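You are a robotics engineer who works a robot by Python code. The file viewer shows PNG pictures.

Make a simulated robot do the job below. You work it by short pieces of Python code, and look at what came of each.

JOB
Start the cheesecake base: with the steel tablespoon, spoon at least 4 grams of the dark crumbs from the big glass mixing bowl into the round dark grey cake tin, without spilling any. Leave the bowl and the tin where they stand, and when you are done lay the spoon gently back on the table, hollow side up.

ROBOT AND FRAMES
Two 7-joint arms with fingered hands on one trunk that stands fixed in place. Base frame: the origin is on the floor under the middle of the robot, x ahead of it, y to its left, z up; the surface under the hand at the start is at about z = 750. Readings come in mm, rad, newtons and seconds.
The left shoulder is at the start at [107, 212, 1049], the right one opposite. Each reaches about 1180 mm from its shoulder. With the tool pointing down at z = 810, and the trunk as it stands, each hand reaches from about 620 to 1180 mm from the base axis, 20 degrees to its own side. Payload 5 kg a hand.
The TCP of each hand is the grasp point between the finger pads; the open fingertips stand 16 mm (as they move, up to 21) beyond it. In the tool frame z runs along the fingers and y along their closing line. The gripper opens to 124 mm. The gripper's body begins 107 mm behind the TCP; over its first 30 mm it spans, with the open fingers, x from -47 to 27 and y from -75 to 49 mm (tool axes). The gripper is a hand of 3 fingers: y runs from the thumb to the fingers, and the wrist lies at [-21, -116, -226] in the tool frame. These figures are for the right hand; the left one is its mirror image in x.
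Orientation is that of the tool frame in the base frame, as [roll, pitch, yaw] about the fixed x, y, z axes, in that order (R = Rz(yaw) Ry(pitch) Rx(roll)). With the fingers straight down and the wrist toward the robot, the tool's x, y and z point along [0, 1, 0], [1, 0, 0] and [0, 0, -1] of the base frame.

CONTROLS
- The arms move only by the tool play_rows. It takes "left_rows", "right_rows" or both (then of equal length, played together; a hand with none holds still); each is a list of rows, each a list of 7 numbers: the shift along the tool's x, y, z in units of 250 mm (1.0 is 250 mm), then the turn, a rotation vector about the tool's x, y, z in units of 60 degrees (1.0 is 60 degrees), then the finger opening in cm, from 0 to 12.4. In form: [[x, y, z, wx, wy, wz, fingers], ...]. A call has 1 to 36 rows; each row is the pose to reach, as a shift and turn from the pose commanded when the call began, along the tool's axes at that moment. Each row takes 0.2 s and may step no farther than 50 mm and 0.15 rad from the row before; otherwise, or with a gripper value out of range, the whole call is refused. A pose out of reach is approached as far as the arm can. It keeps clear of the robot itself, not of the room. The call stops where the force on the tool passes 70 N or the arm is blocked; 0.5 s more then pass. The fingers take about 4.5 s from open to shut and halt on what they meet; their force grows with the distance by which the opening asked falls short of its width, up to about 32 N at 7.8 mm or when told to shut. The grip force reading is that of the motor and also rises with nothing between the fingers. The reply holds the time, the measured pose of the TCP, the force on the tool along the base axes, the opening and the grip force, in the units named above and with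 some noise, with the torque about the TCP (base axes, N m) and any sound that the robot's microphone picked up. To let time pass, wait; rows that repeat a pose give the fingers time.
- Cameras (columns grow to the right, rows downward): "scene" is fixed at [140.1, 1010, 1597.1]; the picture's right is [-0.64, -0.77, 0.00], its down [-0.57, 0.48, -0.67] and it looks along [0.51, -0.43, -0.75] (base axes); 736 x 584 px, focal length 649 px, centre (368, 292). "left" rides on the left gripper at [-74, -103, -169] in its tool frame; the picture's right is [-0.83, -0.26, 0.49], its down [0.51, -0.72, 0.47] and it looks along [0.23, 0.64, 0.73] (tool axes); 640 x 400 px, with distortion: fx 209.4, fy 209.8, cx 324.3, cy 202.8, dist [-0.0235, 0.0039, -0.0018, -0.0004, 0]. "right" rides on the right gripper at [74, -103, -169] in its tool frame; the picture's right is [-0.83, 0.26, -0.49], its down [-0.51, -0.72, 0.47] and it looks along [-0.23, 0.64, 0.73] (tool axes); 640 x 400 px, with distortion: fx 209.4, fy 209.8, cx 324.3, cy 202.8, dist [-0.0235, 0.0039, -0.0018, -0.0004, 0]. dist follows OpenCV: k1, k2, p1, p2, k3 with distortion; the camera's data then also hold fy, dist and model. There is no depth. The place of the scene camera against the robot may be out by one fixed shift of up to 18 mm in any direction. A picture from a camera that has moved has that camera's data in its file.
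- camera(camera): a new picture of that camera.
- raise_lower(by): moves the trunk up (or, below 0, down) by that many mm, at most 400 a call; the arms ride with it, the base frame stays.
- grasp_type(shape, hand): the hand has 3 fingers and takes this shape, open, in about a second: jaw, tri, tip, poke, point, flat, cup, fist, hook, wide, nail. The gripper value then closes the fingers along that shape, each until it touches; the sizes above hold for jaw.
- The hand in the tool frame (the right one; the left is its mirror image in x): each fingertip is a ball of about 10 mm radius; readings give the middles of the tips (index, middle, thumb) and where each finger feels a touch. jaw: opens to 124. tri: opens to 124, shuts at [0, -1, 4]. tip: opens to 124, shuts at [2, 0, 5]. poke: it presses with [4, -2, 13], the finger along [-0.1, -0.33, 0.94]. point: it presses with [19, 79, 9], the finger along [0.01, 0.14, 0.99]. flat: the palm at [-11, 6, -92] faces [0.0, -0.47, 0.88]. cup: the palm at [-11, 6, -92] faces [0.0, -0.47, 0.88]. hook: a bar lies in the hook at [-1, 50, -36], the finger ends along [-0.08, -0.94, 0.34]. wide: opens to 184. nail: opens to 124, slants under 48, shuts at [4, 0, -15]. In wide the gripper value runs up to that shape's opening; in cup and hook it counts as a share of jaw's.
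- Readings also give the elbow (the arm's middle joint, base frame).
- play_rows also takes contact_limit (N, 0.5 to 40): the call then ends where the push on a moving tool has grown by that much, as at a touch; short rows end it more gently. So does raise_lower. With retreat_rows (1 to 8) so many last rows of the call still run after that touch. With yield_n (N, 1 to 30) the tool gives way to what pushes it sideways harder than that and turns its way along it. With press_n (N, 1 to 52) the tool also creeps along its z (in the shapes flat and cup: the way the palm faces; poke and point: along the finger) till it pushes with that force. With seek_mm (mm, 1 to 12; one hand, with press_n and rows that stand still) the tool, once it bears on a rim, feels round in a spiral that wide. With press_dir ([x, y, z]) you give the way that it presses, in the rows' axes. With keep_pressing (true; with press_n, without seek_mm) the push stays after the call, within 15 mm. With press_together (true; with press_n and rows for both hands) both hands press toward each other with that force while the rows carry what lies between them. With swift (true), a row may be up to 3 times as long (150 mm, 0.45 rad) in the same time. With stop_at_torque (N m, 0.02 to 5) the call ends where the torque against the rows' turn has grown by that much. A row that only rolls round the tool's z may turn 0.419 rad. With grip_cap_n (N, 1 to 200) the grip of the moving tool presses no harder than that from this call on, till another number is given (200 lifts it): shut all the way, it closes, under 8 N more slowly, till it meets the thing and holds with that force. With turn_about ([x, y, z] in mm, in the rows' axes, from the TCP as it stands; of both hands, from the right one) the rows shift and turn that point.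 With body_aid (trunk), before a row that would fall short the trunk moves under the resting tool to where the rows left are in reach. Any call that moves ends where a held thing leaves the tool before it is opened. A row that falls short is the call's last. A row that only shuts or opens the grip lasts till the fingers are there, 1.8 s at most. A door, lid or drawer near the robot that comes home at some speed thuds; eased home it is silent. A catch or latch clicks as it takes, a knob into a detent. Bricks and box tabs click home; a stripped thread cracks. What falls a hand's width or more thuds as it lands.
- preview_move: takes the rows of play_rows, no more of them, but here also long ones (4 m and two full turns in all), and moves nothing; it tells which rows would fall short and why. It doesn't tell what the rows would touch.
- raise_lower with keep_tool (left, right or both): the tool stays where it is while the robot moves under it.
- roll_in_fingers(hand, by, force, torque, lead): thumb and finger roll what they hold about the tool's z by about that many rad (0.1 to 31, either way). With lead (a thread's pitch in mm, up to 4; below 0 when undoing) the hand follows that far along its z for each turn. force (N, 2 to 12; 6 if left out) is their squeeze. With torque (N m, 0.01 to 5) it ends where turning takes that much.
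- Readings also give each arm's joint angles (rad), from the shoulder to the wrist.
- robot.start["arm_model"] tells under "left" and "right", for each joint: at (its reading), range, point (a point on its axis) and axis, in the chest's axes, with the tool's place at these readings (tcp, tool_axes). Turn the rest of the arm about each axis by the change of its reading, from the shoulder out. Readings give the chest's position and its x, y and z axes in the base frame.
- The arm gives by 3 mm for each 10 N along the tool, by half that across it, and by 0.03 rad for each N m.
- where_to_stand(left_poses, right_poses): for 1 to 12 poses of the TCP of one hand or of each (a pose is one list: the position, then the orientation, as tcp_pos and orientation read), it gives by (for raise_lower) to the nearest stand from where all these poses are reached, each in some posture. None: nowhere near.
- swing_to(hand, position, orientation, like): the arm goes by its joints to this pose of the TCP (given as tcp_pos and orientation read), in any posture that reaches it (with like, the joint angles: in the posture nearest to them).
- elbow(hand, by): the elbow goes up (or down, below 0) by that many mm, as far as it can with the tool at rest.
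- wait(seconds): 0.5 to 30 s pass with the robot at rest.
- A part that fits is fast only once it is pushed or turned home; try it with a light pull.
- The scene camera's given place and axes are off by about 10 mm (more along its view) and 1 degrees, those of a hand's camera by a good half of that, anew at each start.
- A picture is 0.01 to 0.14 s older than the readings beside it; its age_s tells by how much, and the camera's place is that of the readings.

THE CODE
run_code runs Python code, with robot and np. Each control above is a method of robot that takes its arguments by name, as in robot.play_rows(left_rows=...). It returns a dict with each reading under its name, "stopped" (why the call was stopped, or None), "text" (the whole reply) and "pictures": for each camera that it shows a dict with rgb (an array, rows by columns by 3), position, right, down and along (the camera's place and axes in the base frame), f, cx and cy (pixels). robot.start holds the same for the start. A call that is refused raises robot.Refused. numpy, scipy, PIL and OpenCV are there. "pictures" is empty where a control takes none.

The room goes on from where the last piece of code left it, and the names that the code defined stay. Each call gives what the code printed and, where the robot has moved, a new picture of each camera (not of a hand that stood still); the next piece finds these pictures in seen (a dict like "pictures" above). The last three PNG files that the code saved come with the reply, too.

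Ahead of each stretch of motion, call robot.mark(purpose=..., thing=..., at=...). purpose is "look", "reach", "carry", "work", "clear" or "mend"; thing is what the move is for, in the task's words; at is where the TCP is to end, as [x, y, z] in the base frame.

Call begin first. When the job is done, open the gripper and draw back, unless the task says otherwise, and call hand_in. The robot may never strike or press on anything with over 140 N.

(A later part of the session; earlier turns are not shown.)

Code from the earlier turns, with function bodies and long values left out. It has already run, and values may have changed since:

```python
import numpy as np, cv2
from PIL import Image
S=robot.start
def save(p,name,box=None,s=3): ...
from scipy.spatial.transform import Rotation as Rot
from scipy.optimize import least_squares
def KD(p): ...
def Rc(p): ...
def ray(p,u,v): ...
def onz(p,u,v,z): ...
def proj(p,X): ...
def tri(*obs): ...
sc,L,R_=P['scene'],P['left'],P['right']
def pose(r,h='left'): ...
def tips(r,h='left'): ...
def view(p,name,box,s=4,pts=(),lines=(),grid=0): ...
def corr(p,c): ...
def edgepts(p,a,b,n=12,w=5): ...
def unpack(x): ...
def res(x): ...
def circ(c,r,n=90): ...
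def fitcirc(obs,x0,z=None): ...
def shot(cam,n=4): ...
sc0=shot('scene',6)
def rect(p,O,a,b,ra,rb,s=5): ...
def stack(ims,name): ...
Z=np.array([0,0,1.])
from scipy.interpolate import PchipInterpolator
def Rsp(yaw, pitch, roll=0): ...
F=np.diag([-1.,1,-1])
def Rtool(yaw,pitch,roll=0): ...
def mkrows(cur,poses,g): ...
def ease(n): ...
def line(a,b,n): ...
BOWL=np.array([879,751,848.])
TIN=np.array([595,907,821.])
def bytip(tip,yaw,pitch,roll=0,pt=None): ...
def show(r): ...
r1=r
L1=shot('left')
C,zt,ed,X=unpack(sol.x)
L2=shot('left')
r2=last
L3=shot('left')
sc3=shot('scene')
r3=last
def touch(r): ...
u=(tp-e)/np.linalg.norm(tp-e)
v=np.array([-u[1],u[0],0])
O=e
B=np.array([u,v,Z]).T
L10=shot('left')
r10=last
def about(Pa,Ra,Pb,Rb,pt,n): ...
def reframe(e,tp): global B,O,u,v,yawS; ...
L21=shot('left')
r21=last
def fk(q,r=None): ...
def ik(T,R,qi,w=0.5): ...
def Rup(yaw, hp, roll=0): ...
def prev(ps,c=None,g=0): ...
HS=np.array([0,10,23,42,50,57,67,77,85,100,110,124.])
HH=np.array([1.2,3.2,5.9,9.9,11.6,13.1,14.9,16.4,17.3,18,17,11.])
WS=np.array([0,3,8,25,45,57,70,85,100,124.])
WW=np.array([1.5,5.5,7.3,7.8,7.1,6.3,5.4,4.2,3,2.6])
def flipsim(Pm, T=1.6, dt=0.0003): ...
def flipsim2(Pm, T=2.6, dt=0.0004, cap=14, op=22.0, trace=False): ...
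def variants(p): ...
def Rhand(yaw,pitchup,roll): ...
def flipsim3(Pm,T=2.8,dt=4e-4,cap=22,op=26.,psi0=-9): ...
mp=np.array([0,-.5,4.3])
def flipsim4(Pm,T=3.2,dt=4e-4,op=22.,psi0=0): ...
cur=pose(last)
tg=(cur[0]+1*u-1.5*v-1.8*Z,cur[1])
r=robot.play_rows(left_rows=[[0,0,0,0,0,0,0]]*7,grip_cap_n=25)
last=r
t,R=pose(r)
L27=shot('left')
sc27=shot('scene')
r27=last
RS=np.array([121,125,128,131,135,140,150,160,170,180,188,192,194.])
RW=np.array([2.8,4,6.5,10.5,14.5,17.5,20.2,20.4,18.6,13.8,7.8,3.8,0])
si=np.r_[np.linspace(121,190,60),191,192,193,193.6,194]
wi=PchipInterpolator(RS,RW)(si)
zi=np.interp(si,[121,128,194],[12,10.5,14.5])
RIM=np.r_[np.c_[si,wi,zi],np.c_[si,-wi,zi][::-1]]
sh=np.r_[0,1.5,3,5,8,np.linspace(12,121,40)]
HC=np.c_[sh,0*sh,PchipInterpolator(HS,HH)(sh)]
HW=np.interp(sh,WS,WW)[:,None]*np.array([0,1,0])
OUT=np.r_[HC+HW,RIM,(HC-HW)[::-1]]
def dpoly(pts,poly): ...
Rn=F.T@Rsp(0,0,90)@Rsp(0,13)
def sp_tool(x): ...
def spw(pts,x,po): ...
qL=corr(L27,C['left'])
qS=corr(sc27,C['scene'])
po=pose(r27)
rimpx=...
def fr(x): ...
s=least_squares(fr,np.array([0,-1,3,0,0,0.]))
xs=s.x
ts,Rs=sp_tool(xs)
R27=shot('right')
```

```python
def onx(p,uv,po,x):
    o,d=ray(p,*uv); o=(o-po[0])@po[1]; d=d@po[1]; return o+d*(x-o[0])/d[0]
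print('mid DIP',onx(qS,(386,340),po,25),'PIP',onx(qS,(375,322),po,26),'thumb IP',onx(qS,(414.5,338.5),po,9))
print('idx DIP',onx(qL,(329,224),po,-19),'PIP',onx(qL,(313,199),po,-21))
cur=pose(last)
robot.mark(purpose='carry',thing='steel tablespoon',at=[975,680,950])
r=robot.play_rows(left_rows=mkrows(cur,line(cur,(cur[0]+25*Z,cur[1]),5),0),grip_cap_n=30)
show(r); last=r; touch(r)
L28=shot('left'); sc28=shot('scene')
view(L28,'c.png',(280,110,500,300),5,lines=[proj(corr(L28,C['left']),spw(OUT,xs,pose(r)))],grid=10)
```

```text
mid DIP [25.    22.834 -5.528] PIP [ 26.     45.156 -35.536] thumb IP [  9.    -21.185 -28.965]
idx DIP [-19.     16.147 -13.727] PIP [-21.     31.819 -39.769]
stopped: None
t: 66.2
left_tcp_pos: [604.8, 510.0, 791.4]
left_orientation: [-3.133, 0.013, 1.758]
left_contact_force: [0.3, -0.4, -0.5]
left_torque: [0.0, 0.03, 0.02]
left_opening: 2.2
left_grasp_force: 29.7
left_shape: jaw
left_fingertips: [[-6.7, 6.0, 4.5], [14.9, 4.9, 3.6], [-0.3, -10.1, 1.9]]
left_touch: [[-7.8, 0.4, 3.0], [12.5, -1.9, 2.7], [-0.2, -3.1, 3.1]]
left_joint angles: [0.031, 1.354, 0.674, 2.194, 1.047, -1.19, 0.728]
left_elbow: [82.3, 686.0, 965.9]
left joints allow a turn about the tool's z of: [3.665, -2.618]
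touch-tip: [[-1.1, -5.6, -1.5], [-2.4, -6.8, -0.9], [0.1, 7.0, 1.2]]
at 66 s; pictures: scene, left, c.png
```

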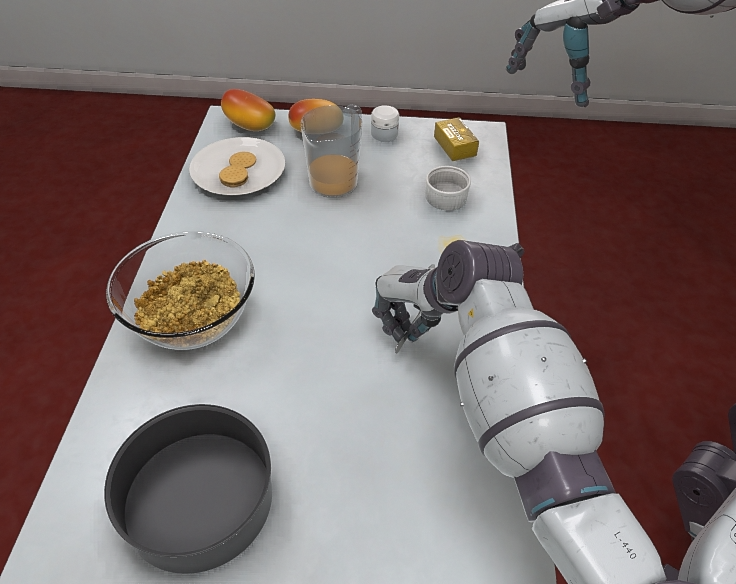

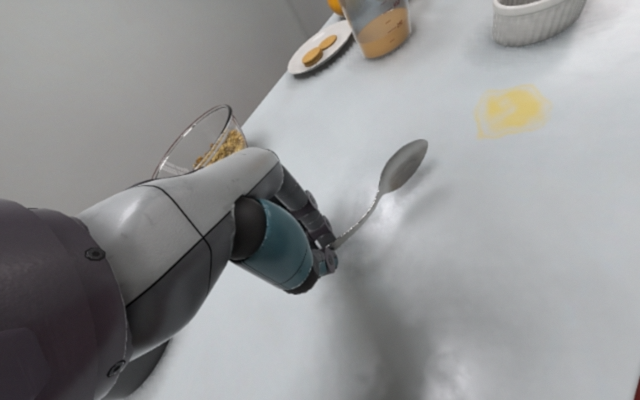

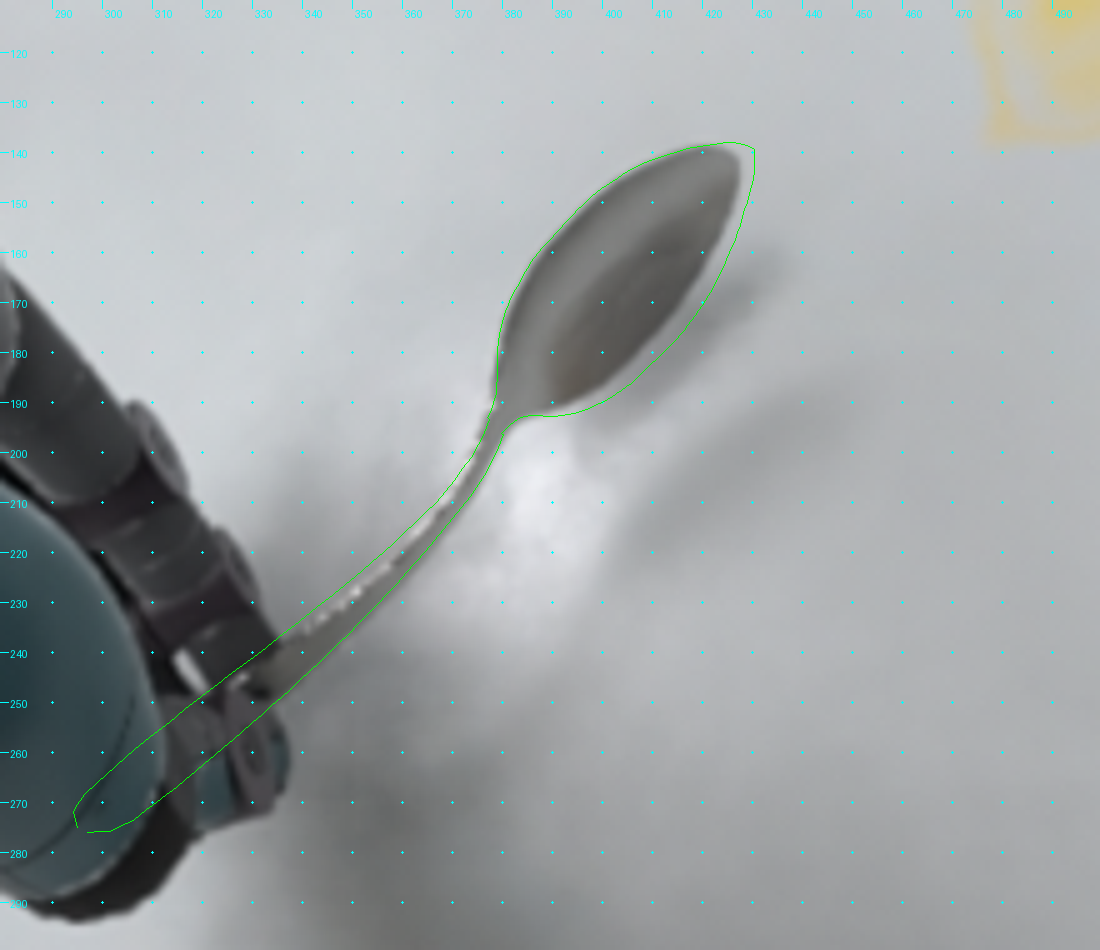

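```python
r28=last
prs=[(L,S),(L1,r1),(L2,r2),(L3,r3),(L10,r10),(L21,r21),(L27,r27),(L28,r28)]
mp_=[(np.array(p['position'])-pose(r_)[0])@pose(r_)[1] for p,r_ in prs]; mr_=Rot.from_matrix([Rc(p)@pose(r_)[1] for p,r_ in prs])
print(np.std(mp_,0),(mr_*mr_.mean().inv()).magnitude())
LT=dict(L28); LT['position']=np.mean(mp_,0); LT['right'],LT['down'],LT['along']=mr_.mean().as_matrix(); LT=corr(LT,C['left'])
I3=(np.zeros(3),np.eye(3))
def fitspoon(rimpx,hpx,r_,x0,extra=None):
    def fr(x):
        ts,Rs=sp_tool(x); tl=(np.array(r_['left_touch'])-ts)@Rs
        return np.r_[dpoly(rimpx,proj(LT,spw(RIM,x,I3))),dpoly(hpx,proj(LT,spw(HC,x,I3))),.7*(tl[:,2]-np.interp(tl[:,0],HS,HH)),.4*(x[:3]-x0[:3]),.2*(x[3:]-x0[3:]),extra(x) if extra else []]
    s=least_squares(fr,x0); ts,Rs=sp_tool(s.x); print(s.x,s.fun.round(1)); print('touch in spoon',((np.array(r_['left_touch'])-ts)@Rs).round(1).tolist()); return s.x
xs=fitspoon([(379.7,180),(382.5,170),(388.5,160),(398,150),(410,141.7),(421,138.5),(426,140.5),(427.7,145),(425,158),(419.5,169),(410,180),(399,189),(388,192.5)],[(380,197),(372,209.3),(359.5,225),(345,237)],r28,xs)
ts,Rs=sp_tool(xs)
BC=np.array([160,0,12.5])
def spose(Pw,yaw,pitch,roll=0,pt=BC):
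    Rw=Rsp(yaw,pitch,roll); R=Rw@Rs.T; return (np.array(Pw,float)-R@(Rs@pt+ts),R)
def sstate(po): return spw(BC,xs,po)[0],Rot.from_matrix(po[1]@Rs).as_euler('ZYX',degrees=True)
print(sstate(pose(last)))
qc=np.array(last['left_joint angles'])
for yw in (110,130,150,170,190):
    d=Rsp(yw,0)[:,0]; qi=qc.copy(); qi[6]=-1.3
    for nm,po in (('hover',spose(BOWL-35*d+40*Z,yw,35)),('dig',spose(BOWL-40*d-60*Z,yw,52)),('level',spose(BOWL+30*Z,yw,5)),('tin',spose(TIN-15*d+40*Z,yw,5)),('dump',spose(TIN-15*d-15*Z,yw,28,75))):
        qi,e=ik(*po,qi); pts=fk(qi)[2]; print(yw,nm,po[0].round(),qi.round(2),round(e,1),pts[3].round(),pts[5].round())
```

```text
[0.83  0.985 0.868] [0.002 0.002 0.001 0.002 0.001 0.001 0.001 0.001]
[ -0.615  -1.549   4.938  22.01  -10.687 -14.774] [-0.3  0.1  0.1  0.4 -0.3 -0.7  1.1  0.3 -0.7 -0.2  0.6  0.9  0.1  0.7 -0.2  0.9 -0.5 -0.2 -0.8  1.3 -0.4 -0.3  0.3 -0.6  0.5 -1. ]
touch in spoon [[48.5, 1.4, 10.9], [28.8, 3.7, 5.9], [40.1, 1.5, 11.4]]
(array([664.957, 407.361, 792.574]), array([-57.487,  -2.594,  75.413]))
110 hover [920. 623. 953.] [-0.24  1.96  0.79  1.49  1.64 -0.69 -2.54] 0.0 [ 282.  646. 1154.] [ 720.  595. 1109.]
110 dig [914. 641. 880.] [-0.41  1.87  0.85  1.44  2.05 -0.46 -2.82] 0.0 [ 265.  661. 1106.] [ 699.  653. 1016.]
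110 level [915. 638. 885.] [-0.31  2.06  0.71  1.54  1.16 -0.87 -2.36] 0.0 [ 327.  622. 1163.] [ 743.  532. 1040.]
110 tin [636. 780. 868.] [-0.31  1.27  1.08  1.93  0.99 -1.13 -2.85] 0.0 [ 25. 678. 971.] [ 464.  674. 1023.]
110 dump [631. 795. 865.] [-0.71  1.71  1.48  1.31  1.92 -1.96 -2.95] 156.9 [ 207.  681. 1063.] [ 639.  769. 1108.]
130 hover [961. 645. 953.] [-0.24  2.18  0.64  1.37  1.46 -0.68 -1.98] 0.0 [ 353.  593. 1204.] [ 783.  550. 1109.]
130 dig [949. 659. 880.] [-0.28  2.09  0.54  1.42  1.39 -0.32 -1.76] 0.0 [ 329.  619. 1171.] [ 743.  598. 1016.]
130 level [951. 657. 885.] [-0.35  2.34  0.55  1.31  1.33 -0.93 -2.06] 0.0 [ 417.  543. 1205.] [ 827.  499. 1040.]
130 tin [677. 801. 868.] [ 0.32  1.39  0.44  1.83  0.79 -1.35 -2.46] 0.0 [114. 686. 971.] [ 552.  643. 1023.]
130 dump [667. 814. 865.] [-0.89  1.8   1.7   1.03  1.94 -1.96 -2.95] 96.9 [ 249.  671. 1054.] [ 654.  843. 1105.]
150 hover [993. 679. 953.] [-0.27  2.5   0.3   1.12  1.71 -0.64 -1.68] 0.0 [ 441.  489. 1253.] [ 857.  530. 1109.]
150 dig [977. 689. 880.] [-0.3   2.35  0.34  1.29  1.15 -0.4  -1.05] 0.0 [ 409.  544. 1217.] [ 804.  561. 1016.]
150 level [979. 687. 885.] [-0.54  2.51  0.63  0.92  1.5  -1.12 -1.99] 0.0 [ 491.  476. 1163.] [ 916.  496. 1040.]
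150 tin [708. 836. 868.] [ 0.08  1.9   0.26  1.61  1.07 -1.18 -1.9 ] 0.0 [ 225.  662. 1164.] [ 645.  644. 1023.]
150 dump [695. 844. 865.] [-0.91  1.92  1.76  0.68  1.93 -1.96 -2.95] 50.3 [ 303.  650. 1053.] [ 659.  909. 1100.]
170 hover [1010.  723.  953.] [-0.6   2.51  0.86  0.69  1.42 -1.05 -1.61] 0.0 [ 497.  474. 1145.] [ 934.  536. 1109.]
170 dig [992. 726. 880.] [-0.52  2.39  0.63  1.03  1.19 -0.74 -1.02] 0.0 [ 455.  524. 1159.] [ 873.  546. 1016.]
170 level [995. 725. 885.] [-0.92  2.52  1.57  0.58  0.85 -1.47 -2.02] 35.1 [ 516.  463. 1044.] [ 955.  520. 1039.]
170 tin [726. 879. 868.] [-0.84  1.89  1.42  1.29  0.89 -1.55 -1.9 ] 0.0 [ 290.  655. 1054.] [ 732.  677. 1023.]
170 dump [710. 882. 865.] [-0.91  2.09  2.03  0.25  1.67 -1.96 -2.95] 27.2 [ 373.  611. 1063.] [ 647.  958. 1096.]
190 hover [1012.  769.  953.] [-0.84  2.52  1.57  0.49  0.83 -1.28 -1.53] 45.2 [ 515.  463. 1074.] [ 947.  559. 1102.]
190 dig [994. 766. 880.] [-0.91  2.49  1.45  0.55  0.81 -1.1  -1.17] 0.0 [ 509.  474. 1041.] [ 944.  557. 1016.]
190 level [997. 766. 885.] [-0.91  2.52  1.57  0.5   0.85 -1.53 -1.84] 94.9 [ 516.  463. 1045.] [ 950.  553. 1042.]
190 tin [728. 925. 868.] [-0.9   2.1   1.48  0.82  0.92 -1.63 -1.84] 0.0 [ 379.  607. 1047.] [ 802.  738. 1023.]
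190 dump [712. 923. 865.] [-0.79  2.09  1.38  0.16  2.26 -1.76 -2.75] 25.0 [ 373.  611. 1071.] [ 618.  979. 1094.]
at 66 s; pictures: none, as the robot has not moved
```

```python
def caps(a,b,r,n=6): return [[*(np.array(a)*(1-t)+np.array(b)*t),r] for t in np.linspace(0,1,n)]
HAND=np.array(caps([-8,7,4],[-11,21,-10],9.5)+caps([-11,21,-10],[-14,38,-38],10.5)+caps([-14,38,-38],[-17,35,-85],12)+caps([15,5,3.6],[16,23,-6],9.5)+caps([16,23,-6],[17,45,-35],10.5)+caps([17,45,-35],[17,38,-85],12)
 +caps([0,-10,2],[0,-21,-28],12)+caps([0,-21,-28],[-5,-50,-100],18)+caps([-12,28,-95],[0,-10,-145],22)+caps([25,28,-95],[25,-10,-145],22)+caps([15,-35,-140],[21,-83,-182],42)+[[21,-116,-226,60],[-74,-103,-169,30]])
SPT=np.r_[np.c_[OUT,np.full(len(OUT),1.2)],[[158,0,3,3],[175,0,6,3],[142,0,5,3]]]
PROF=np.array([[0,756],[45,756],[62,765],[76,779],[88,797],[100,822],[111.5,848]])
def allpts(po): return np.r_[HAND[:,:3]@po[1].T+po[0],spw(SPT[:,:3],xs,po)],np.r_[HAND[:,3],SPT[:,3]]
def segd(P2,poly):
    a=poly[:-1];b=poly[1:]-a; tt=np.clip(((P2[:,None]-a)*b).sum(-1)/(b*b).sum(-1),0,1); return np.linalg.norm(P2[:,None]-a-tt[...,None]*b,axis=-1).min(1)
def clear(po):
    X_,r_=allpts(po); nh=len(HAND)
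    db=segd(np.c_[np.hypot(*(X_-BOWL)[:,:2].T),X_[:,2]],PROF)-r_-3.5
    dt_=segd(np.c_[np.hypot(*(X_-TIN)[:,:2].T),X_[:,2]],np.array([[0,752],[100,752],[102,818.]]))-r_-3.5
    return np.array([db[:nh].min(),db[nh:].min(),dt_.min(),(X_[:,2]-r_).min()-750])
YB=122.; d=Rsp(YB,0)[:,0]
cur=pose(last); hov=spose(BOWL-30*d+25*Z,YB,42)
n=30; ps=line(cur,hov,n); e=ease(n)
ps=[(np.r_[t[:2],t[2]+115*np.sin(np.pi*a)**1*(1-0.45*a)],R) for (t,R),a in zip(ps,e)]
def steps(ps,cur):
    q=[cur]+ps; return max(np.linalg.norm(a[0]-b[0]) for a,b in zip(q,q[1:])),max(Rot.from_matrix(a[1].T@b[1]).magnitude() for a,b in zip(q,q[1:]))
qi=np.array(last['left_joint angles'])
for po in ps[1::2]:
    qi,er=ik(*po,qi); a,b=sstate(po); print(po[0].round(),a.round(),b.round(),clear(po).round(),qi.round(2),round(er,1))
print(steps(ps,cur)); print(prev(ps))
for pt_,ro in((65,0),(60,25),(70,15)):
    print(pt_,ro,prev(ps[3::4]+[hov,spose(BOWL-40*d-60*Z,YB,52),spose(BOWL+30*Z,YB,5),spose(TIN-15*d+45*Z,135,5),spose(TIN-15*d-18*Z,135,pt_,ro)])[:200])
```

```text
[609. 512. 798.] [667. 408. 797.] [-59.  -1.  76.] [187. 238. 251.  25.] [ 0.04  1.38  0.67  2.18  1.06 -1.19  0.7 ] 0.0
[621. 517. 816.] [671. 409. 808.] [-63.   2.  78.] [177. 219. 244.  37.] [ 0.07  1.42  0.67  2.16  1.08 -1.2   0.62] 0.0
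[639. 524. 843.] [677. 413. 823.] [-70.   7.  79.] [167. 193. 238.  52.] [ 0.1   1.5   0.66  2.12  1.12 -1.19  0.49] 0.0
[663. 534. 875.] [684. 422. 840.] [-78.  15.  81.] [160. 166. 238.  69.] [ 0.12  1.59  0.66  2.07  1.16 -1.17  0.32] 0.0
[691. 545. 906.] [692. 438. 855.] [-87.  23.  81.] [148. 145. 248.  83.] [ 0.12  1.68  0.66  2.01  1.21 -1.13  0.1 ] 0.0
[722. 558. 934.] [703. 462. 865.] [-99.  33.  80.] [139. 135. 266.  92.] [ 0.1   1.76  0.67  1.94  1.24 -1.08 -0.14] 0.0
[755. 571. 953.] [717. 495. 870.] [-113.   42.   75.] [133. 133. 279.  95.] [ 0.07  1.83  0.68  1.88  1.26 -1.02 -0.4 ] 0.0
[788. 585. 964.] [736. 534. 870.] [-132.   51.   66.] [120. 120. 280.  92.] [ 0.04  1.88  0.68  1.82  1.27 -0.95 -0.68] 0.0
[821. 598. 967.] [760. 576. 867.] [-155.   56.   52.] [107.  75. 254.  88.] [ 0.01  1.92  0.66  1.75  1.29 -0.86 -0.96] 0.0
[852. 611. 965.] [788. 617. 864.] [180.  57.  34.] [ 97.  28. 229.  85.] [-0.    1.97  0.59  1.69  1.34 -0.75 -1.23] 0.0
[880. 622. 960.] [818. 654. 864.] [157.  55.  19.] [ 84.  -5. 212.  86.] [ 0.    2.03  0.5   1.62  1.42 -0.63 -1.5 ] 0.0
[904. 632. 956.] [847. 685. 865.] [141.  51.   9.] [ 71.  20. 208.  89.] [-0.    2.1   0.41  1.56  1.54 -0.52 -1.76] 0.0
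[922. 639. 952.] [872. 707. 868.] [130.  46.   4.] [ 60.  50. 212.  94.] [-0.02  2.15  0.35  1.5   1.68 -0.44 -2.01] 0.0
[934. 644. 951.] [889. 721. 872.] [124.  43.   1.] [ 55.  63. 219.  99.] [-0.08  2.12  0.44  1.46  1.69 -0.47 -2.17] 0.0
[938. 646. 950.] [895. 726. 873.] [122.  42.  -0.] [ 53.  64. 223. 101.] [-0.11  2.11  0.47  1.44  1.7  -0.48 -2.23] 0.0
(np.float64(22.042923728300707), 0.1364429743815647)
every row is in reach
left fingertips at the last pose, as now bent (base frame): [[939.0, 648.0, 940.0], [948.0, 630.0, 949.0], [940.0, 649.0, 958.0]]
65 0 every row is in reach
left fingertips at the last pose, as now bent (base frame): [[640.0, 853.0, 897.0], [649.0, 842.0, 913.0], [636.0, 859.0, 913.0]]
60 25 every row is in reach
left fingertips at the last pose, as now bent (base frame): [[643.0, 846.0, 893.0], [650.0, 833.0, 909.0], [644.0, 854.0, 909.0]]
70 15 every row is in reach
left fingertips at the last pose, as now bent (base frame): [[632.0, 859.0, 901.0], [638.0, 847.0, 919.0], [630.0, 868.0, 917.0]]
at 66 s; pictures: scene
```

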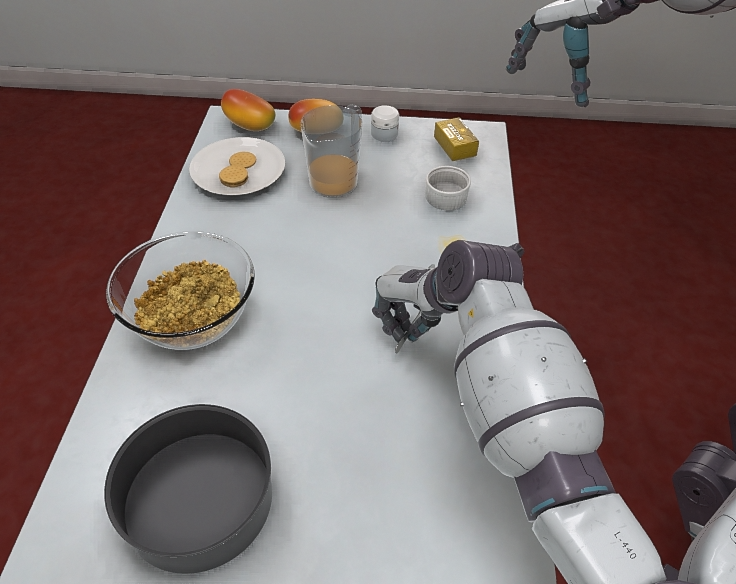

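```python
ps=line(cur,hov,n); zf=PchipInterpolator([0,.3,.6,.8,.9,1],[sstate(cur)[0][2],860,905,916,905,873])
ps=[(t+(zf(a)-sstate((t,R))[0][2])*Z,R) for (t,R),a in zip(ps,e)]
cm=np.min([clear(p_) for p_ in ps],0); print(cm,steps(ps,cur)); tx=prev(ps); print(tx[:40])
assert cm.min()>18 and tx.startswith('every')
robot.mark(purpose='carry',thing='steel tablespoon',at=[float(a) for a in hov[0]])
r=robot.play_rows(left_rows=mkrows(cur,ps,0))
show(r); last=r; touch(r); r29=r
L29=shot('left',6); sc29=shot('scene',6)
print(sstate(pose(r)))
view(L29,'c.png',(280,40,600,330),4,lines=[proj(LT,spw(OUT,xs,I3)),proj(corr(L29,C['left']),circ(BOWL,111.5))],grid=20)
qS=corr(sc29,C['scene'])
view(sc29,'b.png',(95,130,295,360),5,proj(qS,tips(r)),lines=[proj(qS,spw(OUT,xs,pose(r))),proj(qS,circ(BOWL,111.5))],grid=10)
```

```text
[ 53.363  36.22  215.421  22.119] (np.float64(24.03648525915476), 0.1364429743815647)
every row is in reach
left fingertips at
stopped: None
t: 72.7
left_tcp_pos: [938.1, 643.8, 947.3]
left_orientation: [-1.735, -0.378, -1.145]
left_contact_force: [0.8, 0.4, 0.0]
left_torque: [-0.02, 0.03, 0.02]
left_opening: 0.9
left_grasp_force: 30.0
left_shape: jaw
left_fingertips: [[-7.0, 7.9, 4.4], [17.0, 3.5, 3.3], [0.6, -10.2, 2.0]]
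left_touch: [[-8.6, 1.6, 3.6], [15.9, -3.0, 2.9], [2.0, -2.8, 2.6]]
left_joint angles: [-0.23, 2.021, 0.707, 1.443, 1.574, -0.581, -2.21]
left_elbow: [302.0, 631.8, 1170.1]
left joints allow a turn about the tool's z of: [3.142, -1.222]
touch-tip: [[-1.6, -6.3, -0.8], [-1.1, -6.5, -0.4], [1.4, 7.4, 0.6]]
(array([895.091, 722.651, 869.276]), array([121.924,  42.587,   0.03 ]))
at 73 s; pictures: scene, left, c.png, b.png
```

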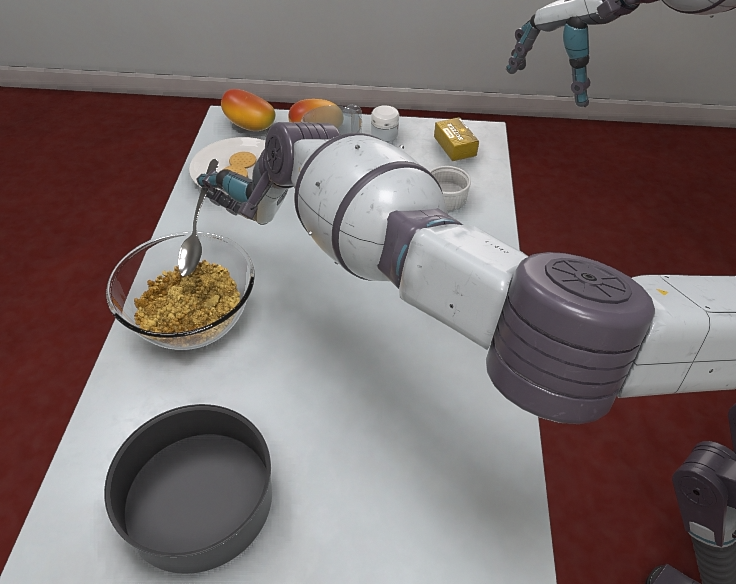

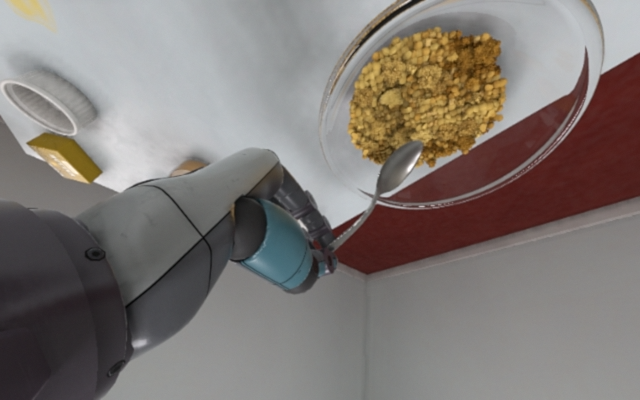

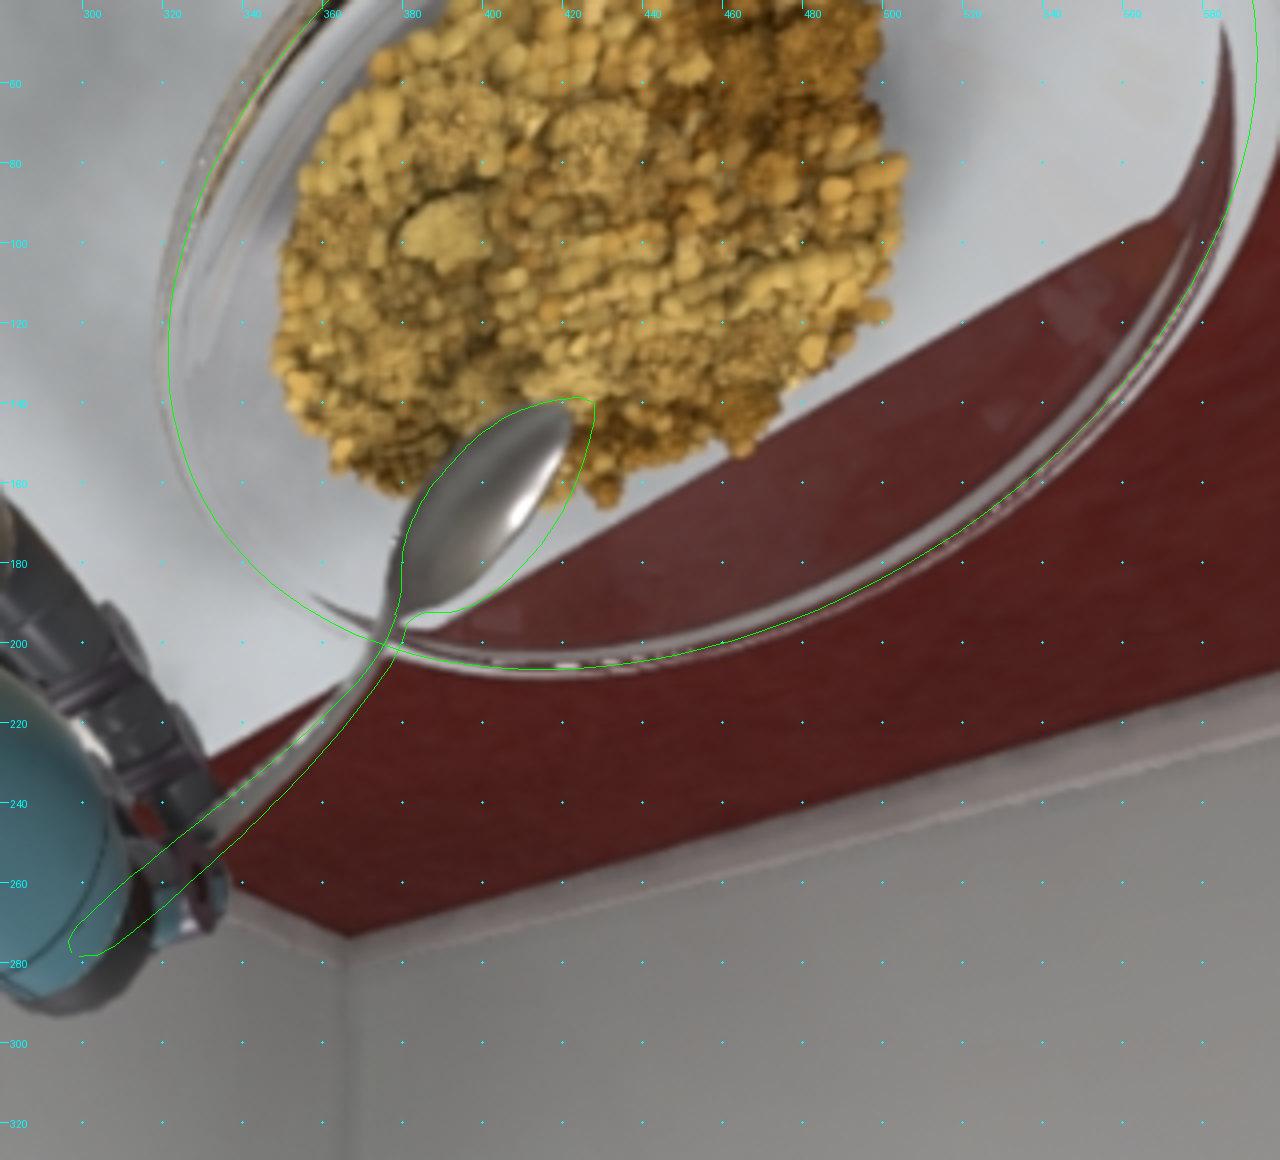

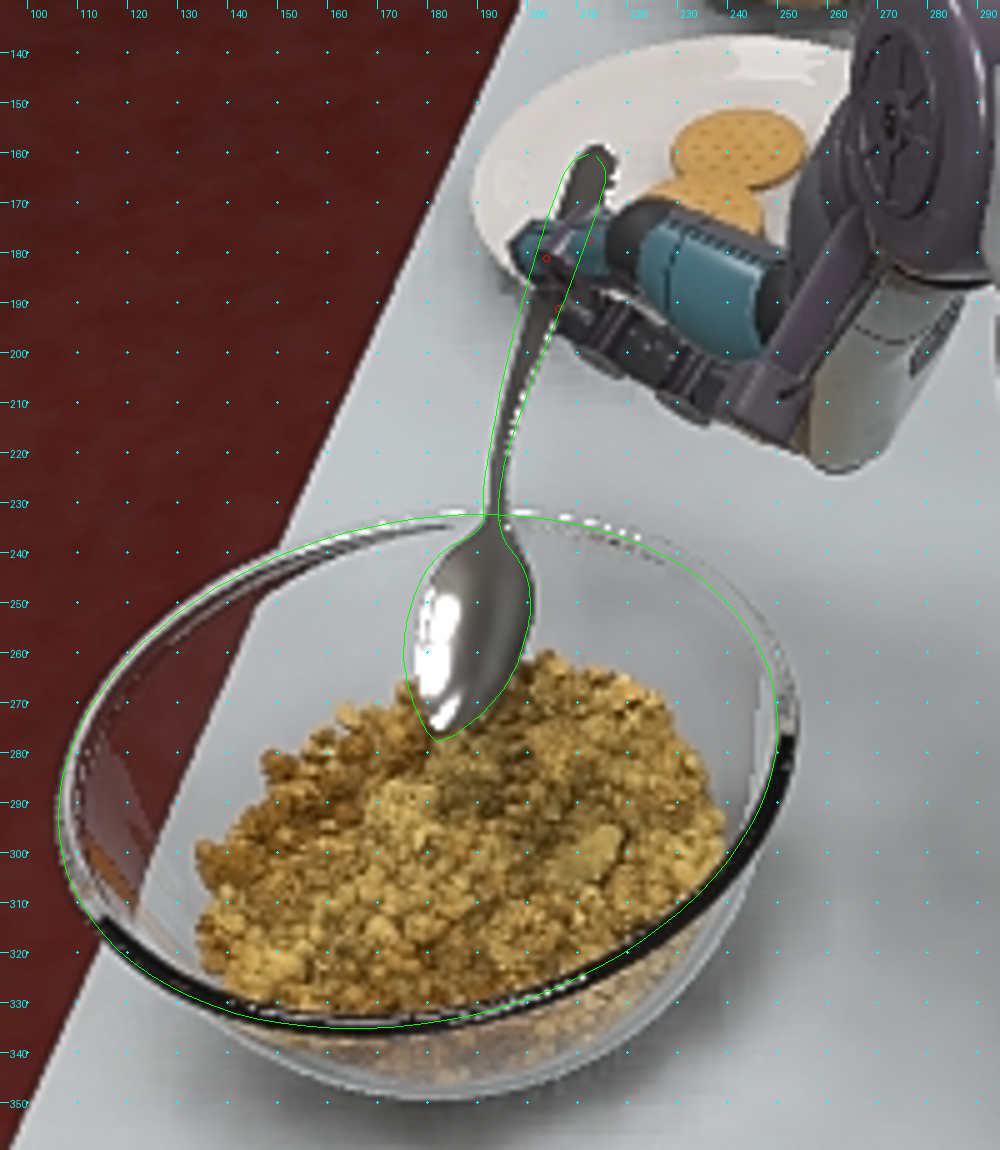

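```python
qL=corr(L29,C['left']); qS=corr(sc29,C['scene']); qS0=corr(sc0,C['scene'])
bo=[(qS,[(107.3,290),(112.5,273),(130,252.5),(150,241.5),(185,233.5),(215,236),(240,248),(249.7,262),(252,278),(244,298),(225,317),(200,330),(170,335),(145,332),(125,322),(115,314)]),
(qL,[(321,125),(329,82),(345,55),(400,205),(421,206),(470,196),(520,171),(568,125),(588,90),(596,50)]),
(corr(L1,C['left']),[(335,64),(328,80),(316,91.5),(290,109),(260,121.5),(242,123.7),(234.5,116),(247,92),(284,65.5),(320,54.5)])]
print(fitcirc(bo,[879,751,848,111]))
from scipy.ndimage import gaussian_filter
dl=np.array([-d[1],d[0],0])
A=np.arange(-100,100.1,1.); GA,GB=np.meshgrid(A,A[::-1])
def samp(p,z):
    G_=BOWL*[1,1,0]+GA[...,None]*d+GB[...,None]*dl+(z+0*GA)[...,None]*Z
    uv=proj(p,G_.reshape(-1,3)).reshape(*GA.shape,2).astype(np.float32); return cv2.remap(p['rgb'],uv[...,0],uv[...,1],cv2.INTER_CUBIC).astype(float)
def sweep(p1,p2,zs=np.arange(770,830,1.)):
    sc_=[]
    for z in zs:
        a,b=[(lambda g:gaussian_filter(g,1.3)-gaussian_filter(g,5))(samp(p,z)[...,:2].mean(-1)) for p in(p1,p2)]
        sc_.append(gaussian_filter(a*b,7)/np.sqrt(gaussian_filter(a*a,7)*gaussian_filter(b*b,7)+1))
    sc_=np.array(sc_); return zs[sc_.argmax(0)],sc_.max(0)
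Hm,Cm=sweep(qS0,qL)
print('cols: along spoon -80..80; rows: left 80..-80'); print(np.where(Cm>.45,Hm,0)[20:181:10,20:181:10].astype(int))
Hs=gaussian_filter(np.where(Cm>.45,Hm,795),5)
Image.fromarray(np.hstack([samp(qS0,Hs),samp(qL,Hs)]).astype(np.uint8)).resize((1608,804),Image.BICUBIC).save('a.png')
view(L29,'c.png',(320,125,440,265),8,grid=10)
view(sc29,'b.png',(160,150,240,285),8,grid=10)
```

```text
(array([876.721, 749.733, 848.987, 110.568]), array([ 1.3,  1.4,  2.2,  0.5, -1.3, -0.6,  2. ,  2. ,  2. ,  0.8,  0.4,  1.2,  0.4, -0.3, -1.5,  0.3, -0.3,  1.4,  0.8, -0.7,  0.3, -0.2,  0.6,  1. ,  1.3,
        1.2,  0.7,  0.5, -2.3, -4.8, -3.2,  0.8, -0.6, -3. , -3.8, -0.3,  0. ]))
cols: along spoon -80..80; rows: left 80..-80
[[794 801 808   0   0 786   0   0   0 808 810 813 790 788 787 788 789]
 [790 798   0   0   0   0   0   0   0   0   0 813 813 787 787 788 790]
 [  0 799 800   0 794 794   0   0   0   0   0   0   0   0 788 790 793]
 [  0   0   0   0 793 793   0   0   0   0   0   0   0   0   0 793 796]
 [809 810   0 798 791 791   0   0   0   0   0   0   0   0   0   0   0]
 [809 808   0 797   0   0   0   0   0   0   0   0   0   0   0   0   0]
 [808   0   0   0   0 775   0   0   0   0   0   0   0   0   0   0   0]
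 [808   0 802 803   0 772   0 781 781 783 784   0   0   0   0   0   0]
 [811 813 801 800 801 786   0 781 782 782 783 783 782 783   0   0   0]
 [808 810 800 800 801 787 791 790 786 786 787 787 784 784   0   0   0]
 [806 806 800 800 799 799 797 795 786 786 787 789 790 794   0   0   0]
 [804 805   0 797 797 829   0 800   0   0 794 794 794 794   0   0   0]
 [801   0   0   0   0   0   0   0   0   0   0 795 794 794   0 783   0]
 [  0   0   0   0   0   0   0 795   0   0 797 800 798 797 797 782 782]
 [  0   0 776   0   0   0 791 794 795 794 796   0   0 797   0   0 781]
 [770 773   0   0   0   0 795 795 795 795   0   0   0 773 773   0   0]
 [  0   0   0   0   0 797 797 797 796 795   0   0   0 771 771   0   0]]
at 73 s; pictures: a.png, c.png, b.png
```

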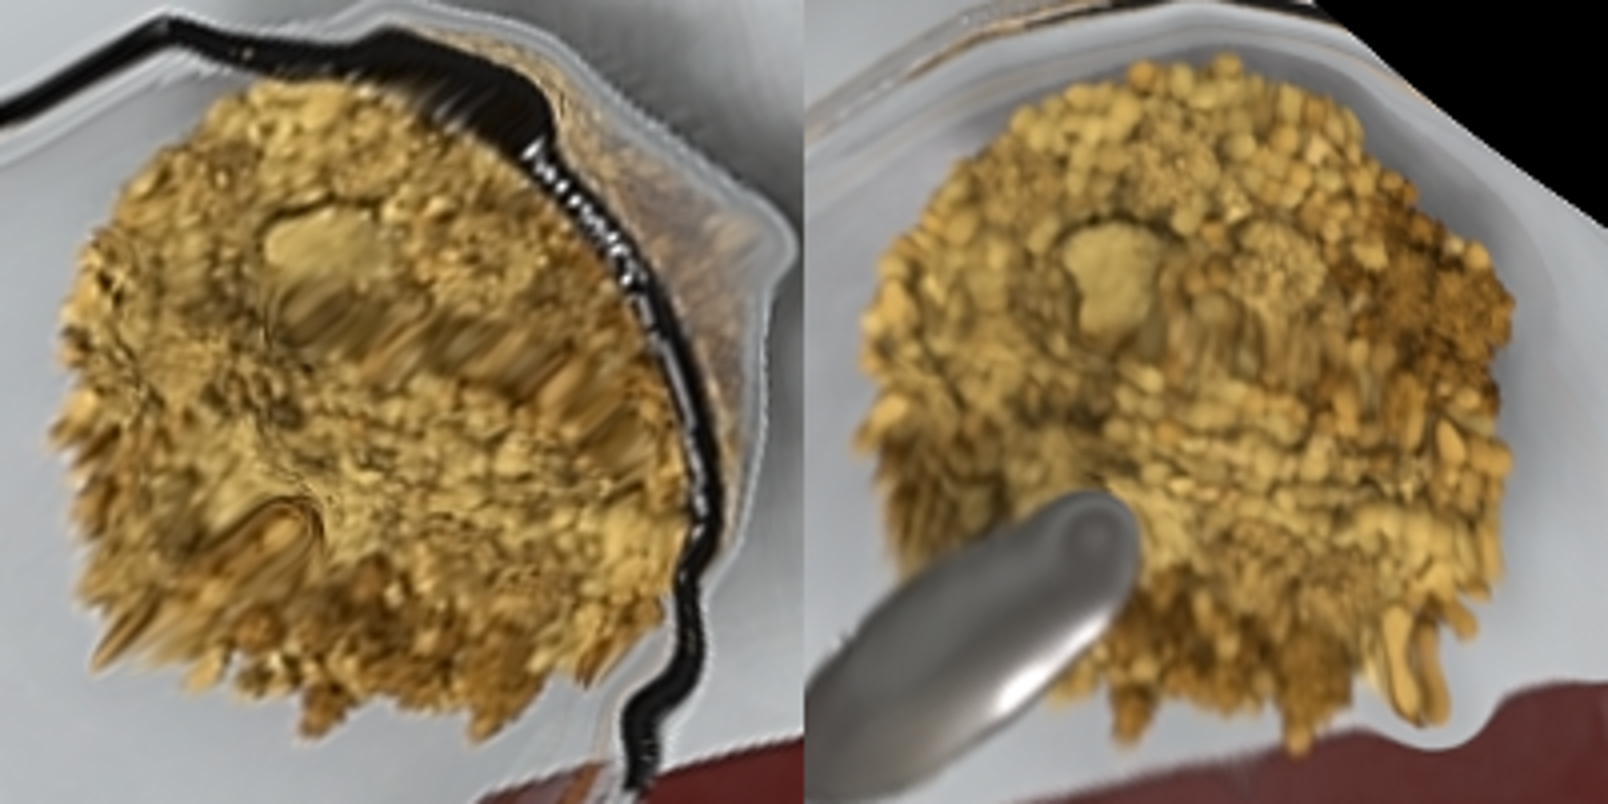

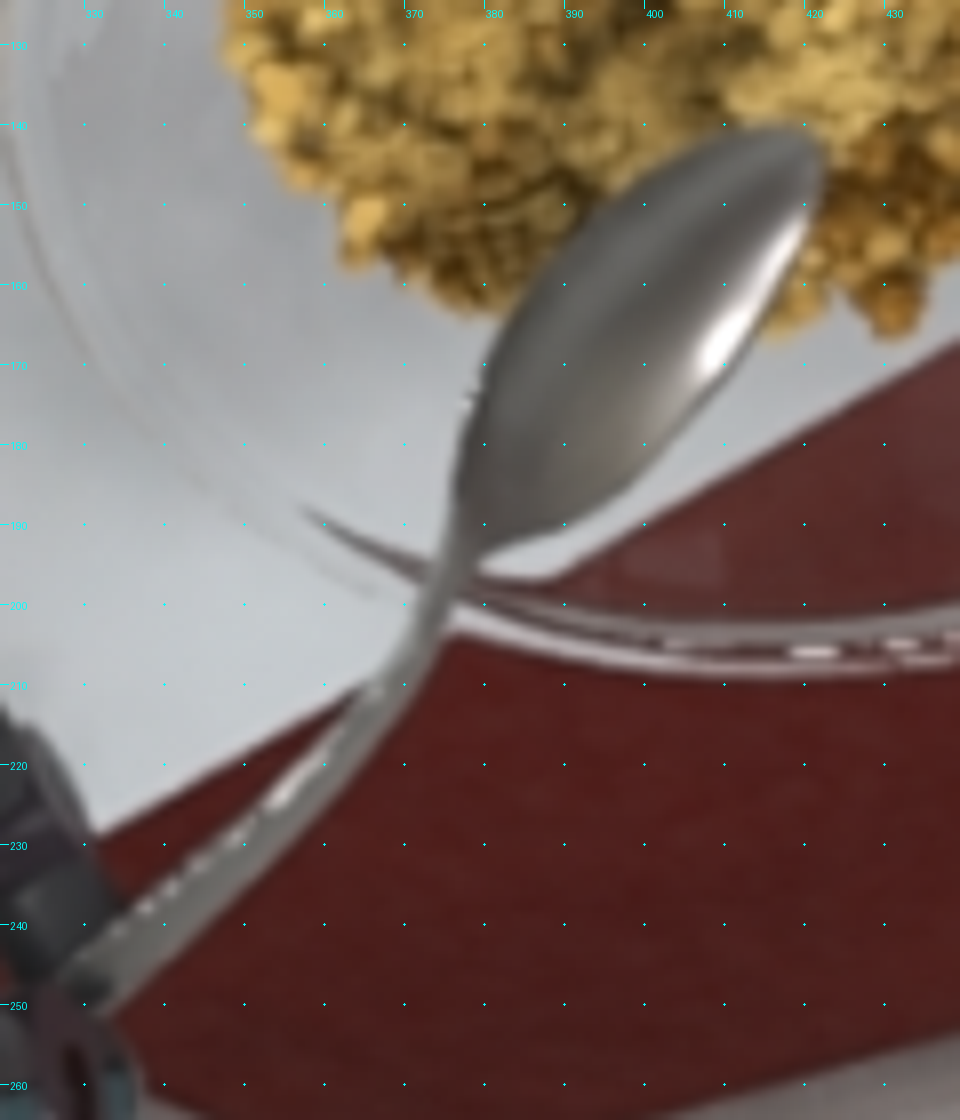

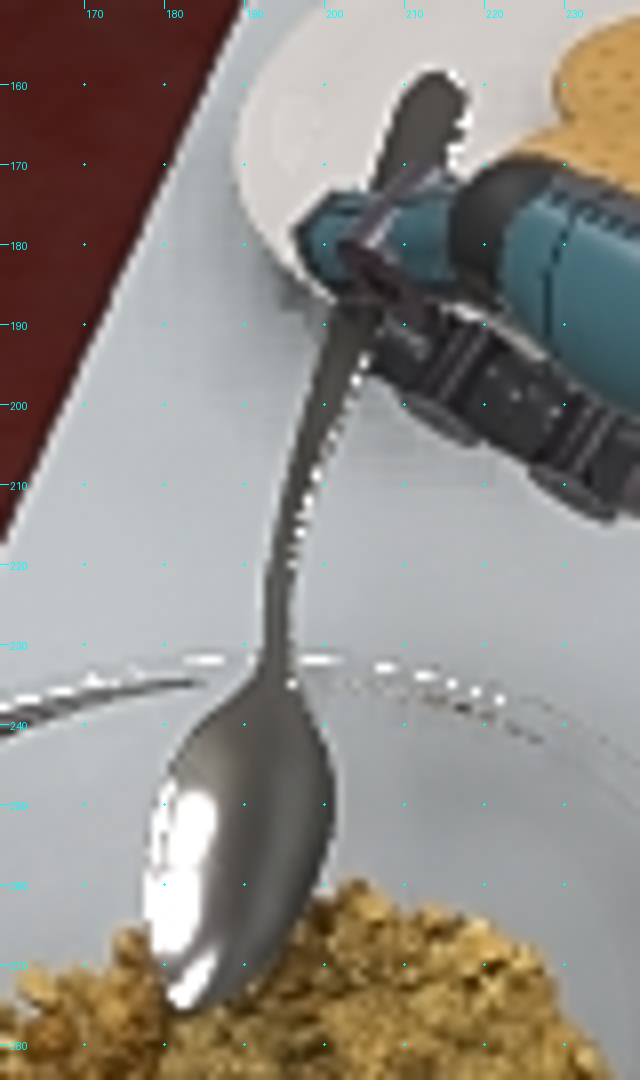

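```python
BOWL=np.array([877,750,849.]); PROF[-1]=[111,849]
po=pose(r29)
scpx=[(192,233.5),(187,238.5),(181,246),(178,255),(177.5,264),(179.5,272),(182.5,275.8),(188,274.5),(194,268.5),(199.5,259),(201.3,250),(199.5,242),(196.5,235)]
ex=lambda x:np.r_[dpoly(scpx,proj(qS,spw(RIM,x,po))+[.7,-.7]),proj(qS,spw(HC[0],x,po))[0]+[.7,-.7]-[214.5,158.3]]
xs=fitspoon([(376.7,180),(380,170),(385.5,160),(394.5,150),(405,143),(415,140.3),(420,141.5),(422.5,146),(420,156),(412,169),(404,179.5),(395,187.5),(386,191.3)],[(375,197),(368.5,212),(358,225),(343,239)],r29,xs,ex)
ts,Rs=sp_tool(xs); print(sstate(po))
def drawhand(p,po):
    X_=HAND[:,:3]@po[1].T+po[0]; a=np.linspace(0,2*np.pi,25)
    return [proj(p,c+r_*(np.cos(a)[:,None]*p['right']+np.sin(a)[:,None]*p['down'])) for c,r_ in zip(X_,HAND[:,3])]
view(sc29,'b.png',(170,110,330,285),6,lines=drawhand(qS,po)+[proj(qS,spw(OUT,xs,po))])
view(sc3,'a.png',(350,220,530,370),6,lines=drawhand(corr(sc3,C['scene']),pose(r3)))
for b in (0,-30):
  print('lat',b)
  for z in (775,785,795,805,815,825,840,860,880):
    row=[]
    for a in range(-70,61,10):
        m=0
        for pt_ in range(0,80,2):
            c=clear(spose(BOWL*[1,1,0]+a*d+b*dl+z*Z,YB,pt_))
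            if c[0]>4 and c[1]>2: m=pt_; break
        else: m=-1
        row.append(m)
    print(z,row)
```

```text
[ -0.029  -0.936   5.125  15.595  -6.183 -20.049] [-0.8 -0.1 -0.4 -0.3 -0.3 -0.1  0.9 -1.  -1.3  0.8  1.   1.2  0.7 -1.5  0.5  1.2  0.6 -0.3 -0.7  1.3  0.2  0.2  0.1 -1.3  0.9 -1.1 -0.4  0.7  0.7  0.2 -0.6
 -1.  -0.3  0.3  0.7  0.5  0.4  0.6 -0.4 -0.4  1.1]
touch in spoon [[49.9, 1.2, 11.2], [25.7, 3.1, 5.4], [38.4, 2.4, 11.0]]
(array([899.555, 719.338, 864.187]), array([120.654,  45.677,   3.477]))
lat 0
775 [-1, -1, -1, -1, -1, -1, -1, -1, -1, -1, -1, -1, -1, -1]
785 [-1, -1, -1, -1, -1, -1, -1, -1, -1, -1, -1, -1, -1, -1]
795 [-1, 50, 44, 68, 66, 66, 66, 66, 66, 66, 66, -1, -1, -1]
805 [52, 42, 38, 34, 60, 58, 56, 56, 56, 56, 56, 54, 78, -1]
815 [42, 36, 32, 28, 50, 52, 50, 48, 48, 46, 46, 46, 46, 78]
825 [36, 28, 24, 22, 20, 44, 44, 42, 42, 42, 40, 40, 40, 58]
840 [22, 14, 10, 10, 10, 34, 34, 32, 34, 36, 34, 32, 30, 30]
860 [0, 0, 0, 0, 0, 20, 22, 20, 24, 26, 26, 24, 22, 20]
880 [0, 0, 0, 0, 2, 8, 10, 10, 16, 16, 16, 14, 12, 10]
lat -30
775 [-1, -1, -1, -1, -1, -1, -1, -1, -1, -1, -1, -1, -1, -1]
785 [-1, -1, -1, -1, -1, -1, -1, -1, -1, -1, -1, -1, -1, -1]
795 [-1, -1, 46, 66, 66, 64, 62, 58, 56, 52, -1, -1, -1, -1]
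805 [-1, 46, 40, 36, 58, 56, 54, 52, 52, 48, 44, 72, -1, -1]
815 [54, 38, 34, 30, 52, 50, 46, 48, 46, 44, 40, 40, 68, -1]
825 [44, 30, 26, 22, 44, 44, 40, 42, 42, 40, 36, 34, 34, 76]
840 [28, 16, 12, 10, 32, 34, 32, 34, 36, 34, 30, 28, 28, 48]
860 [0, 0, 0, 0, 18, 22, 20, 24, 26, 26, 22, 18, 18, 18]
880 [0, 0, 0, 0, 6, 10, 8, 14, 16, 16, 12, 10, 10, 10]
at 73 s; pictures: b.png, a.png
```

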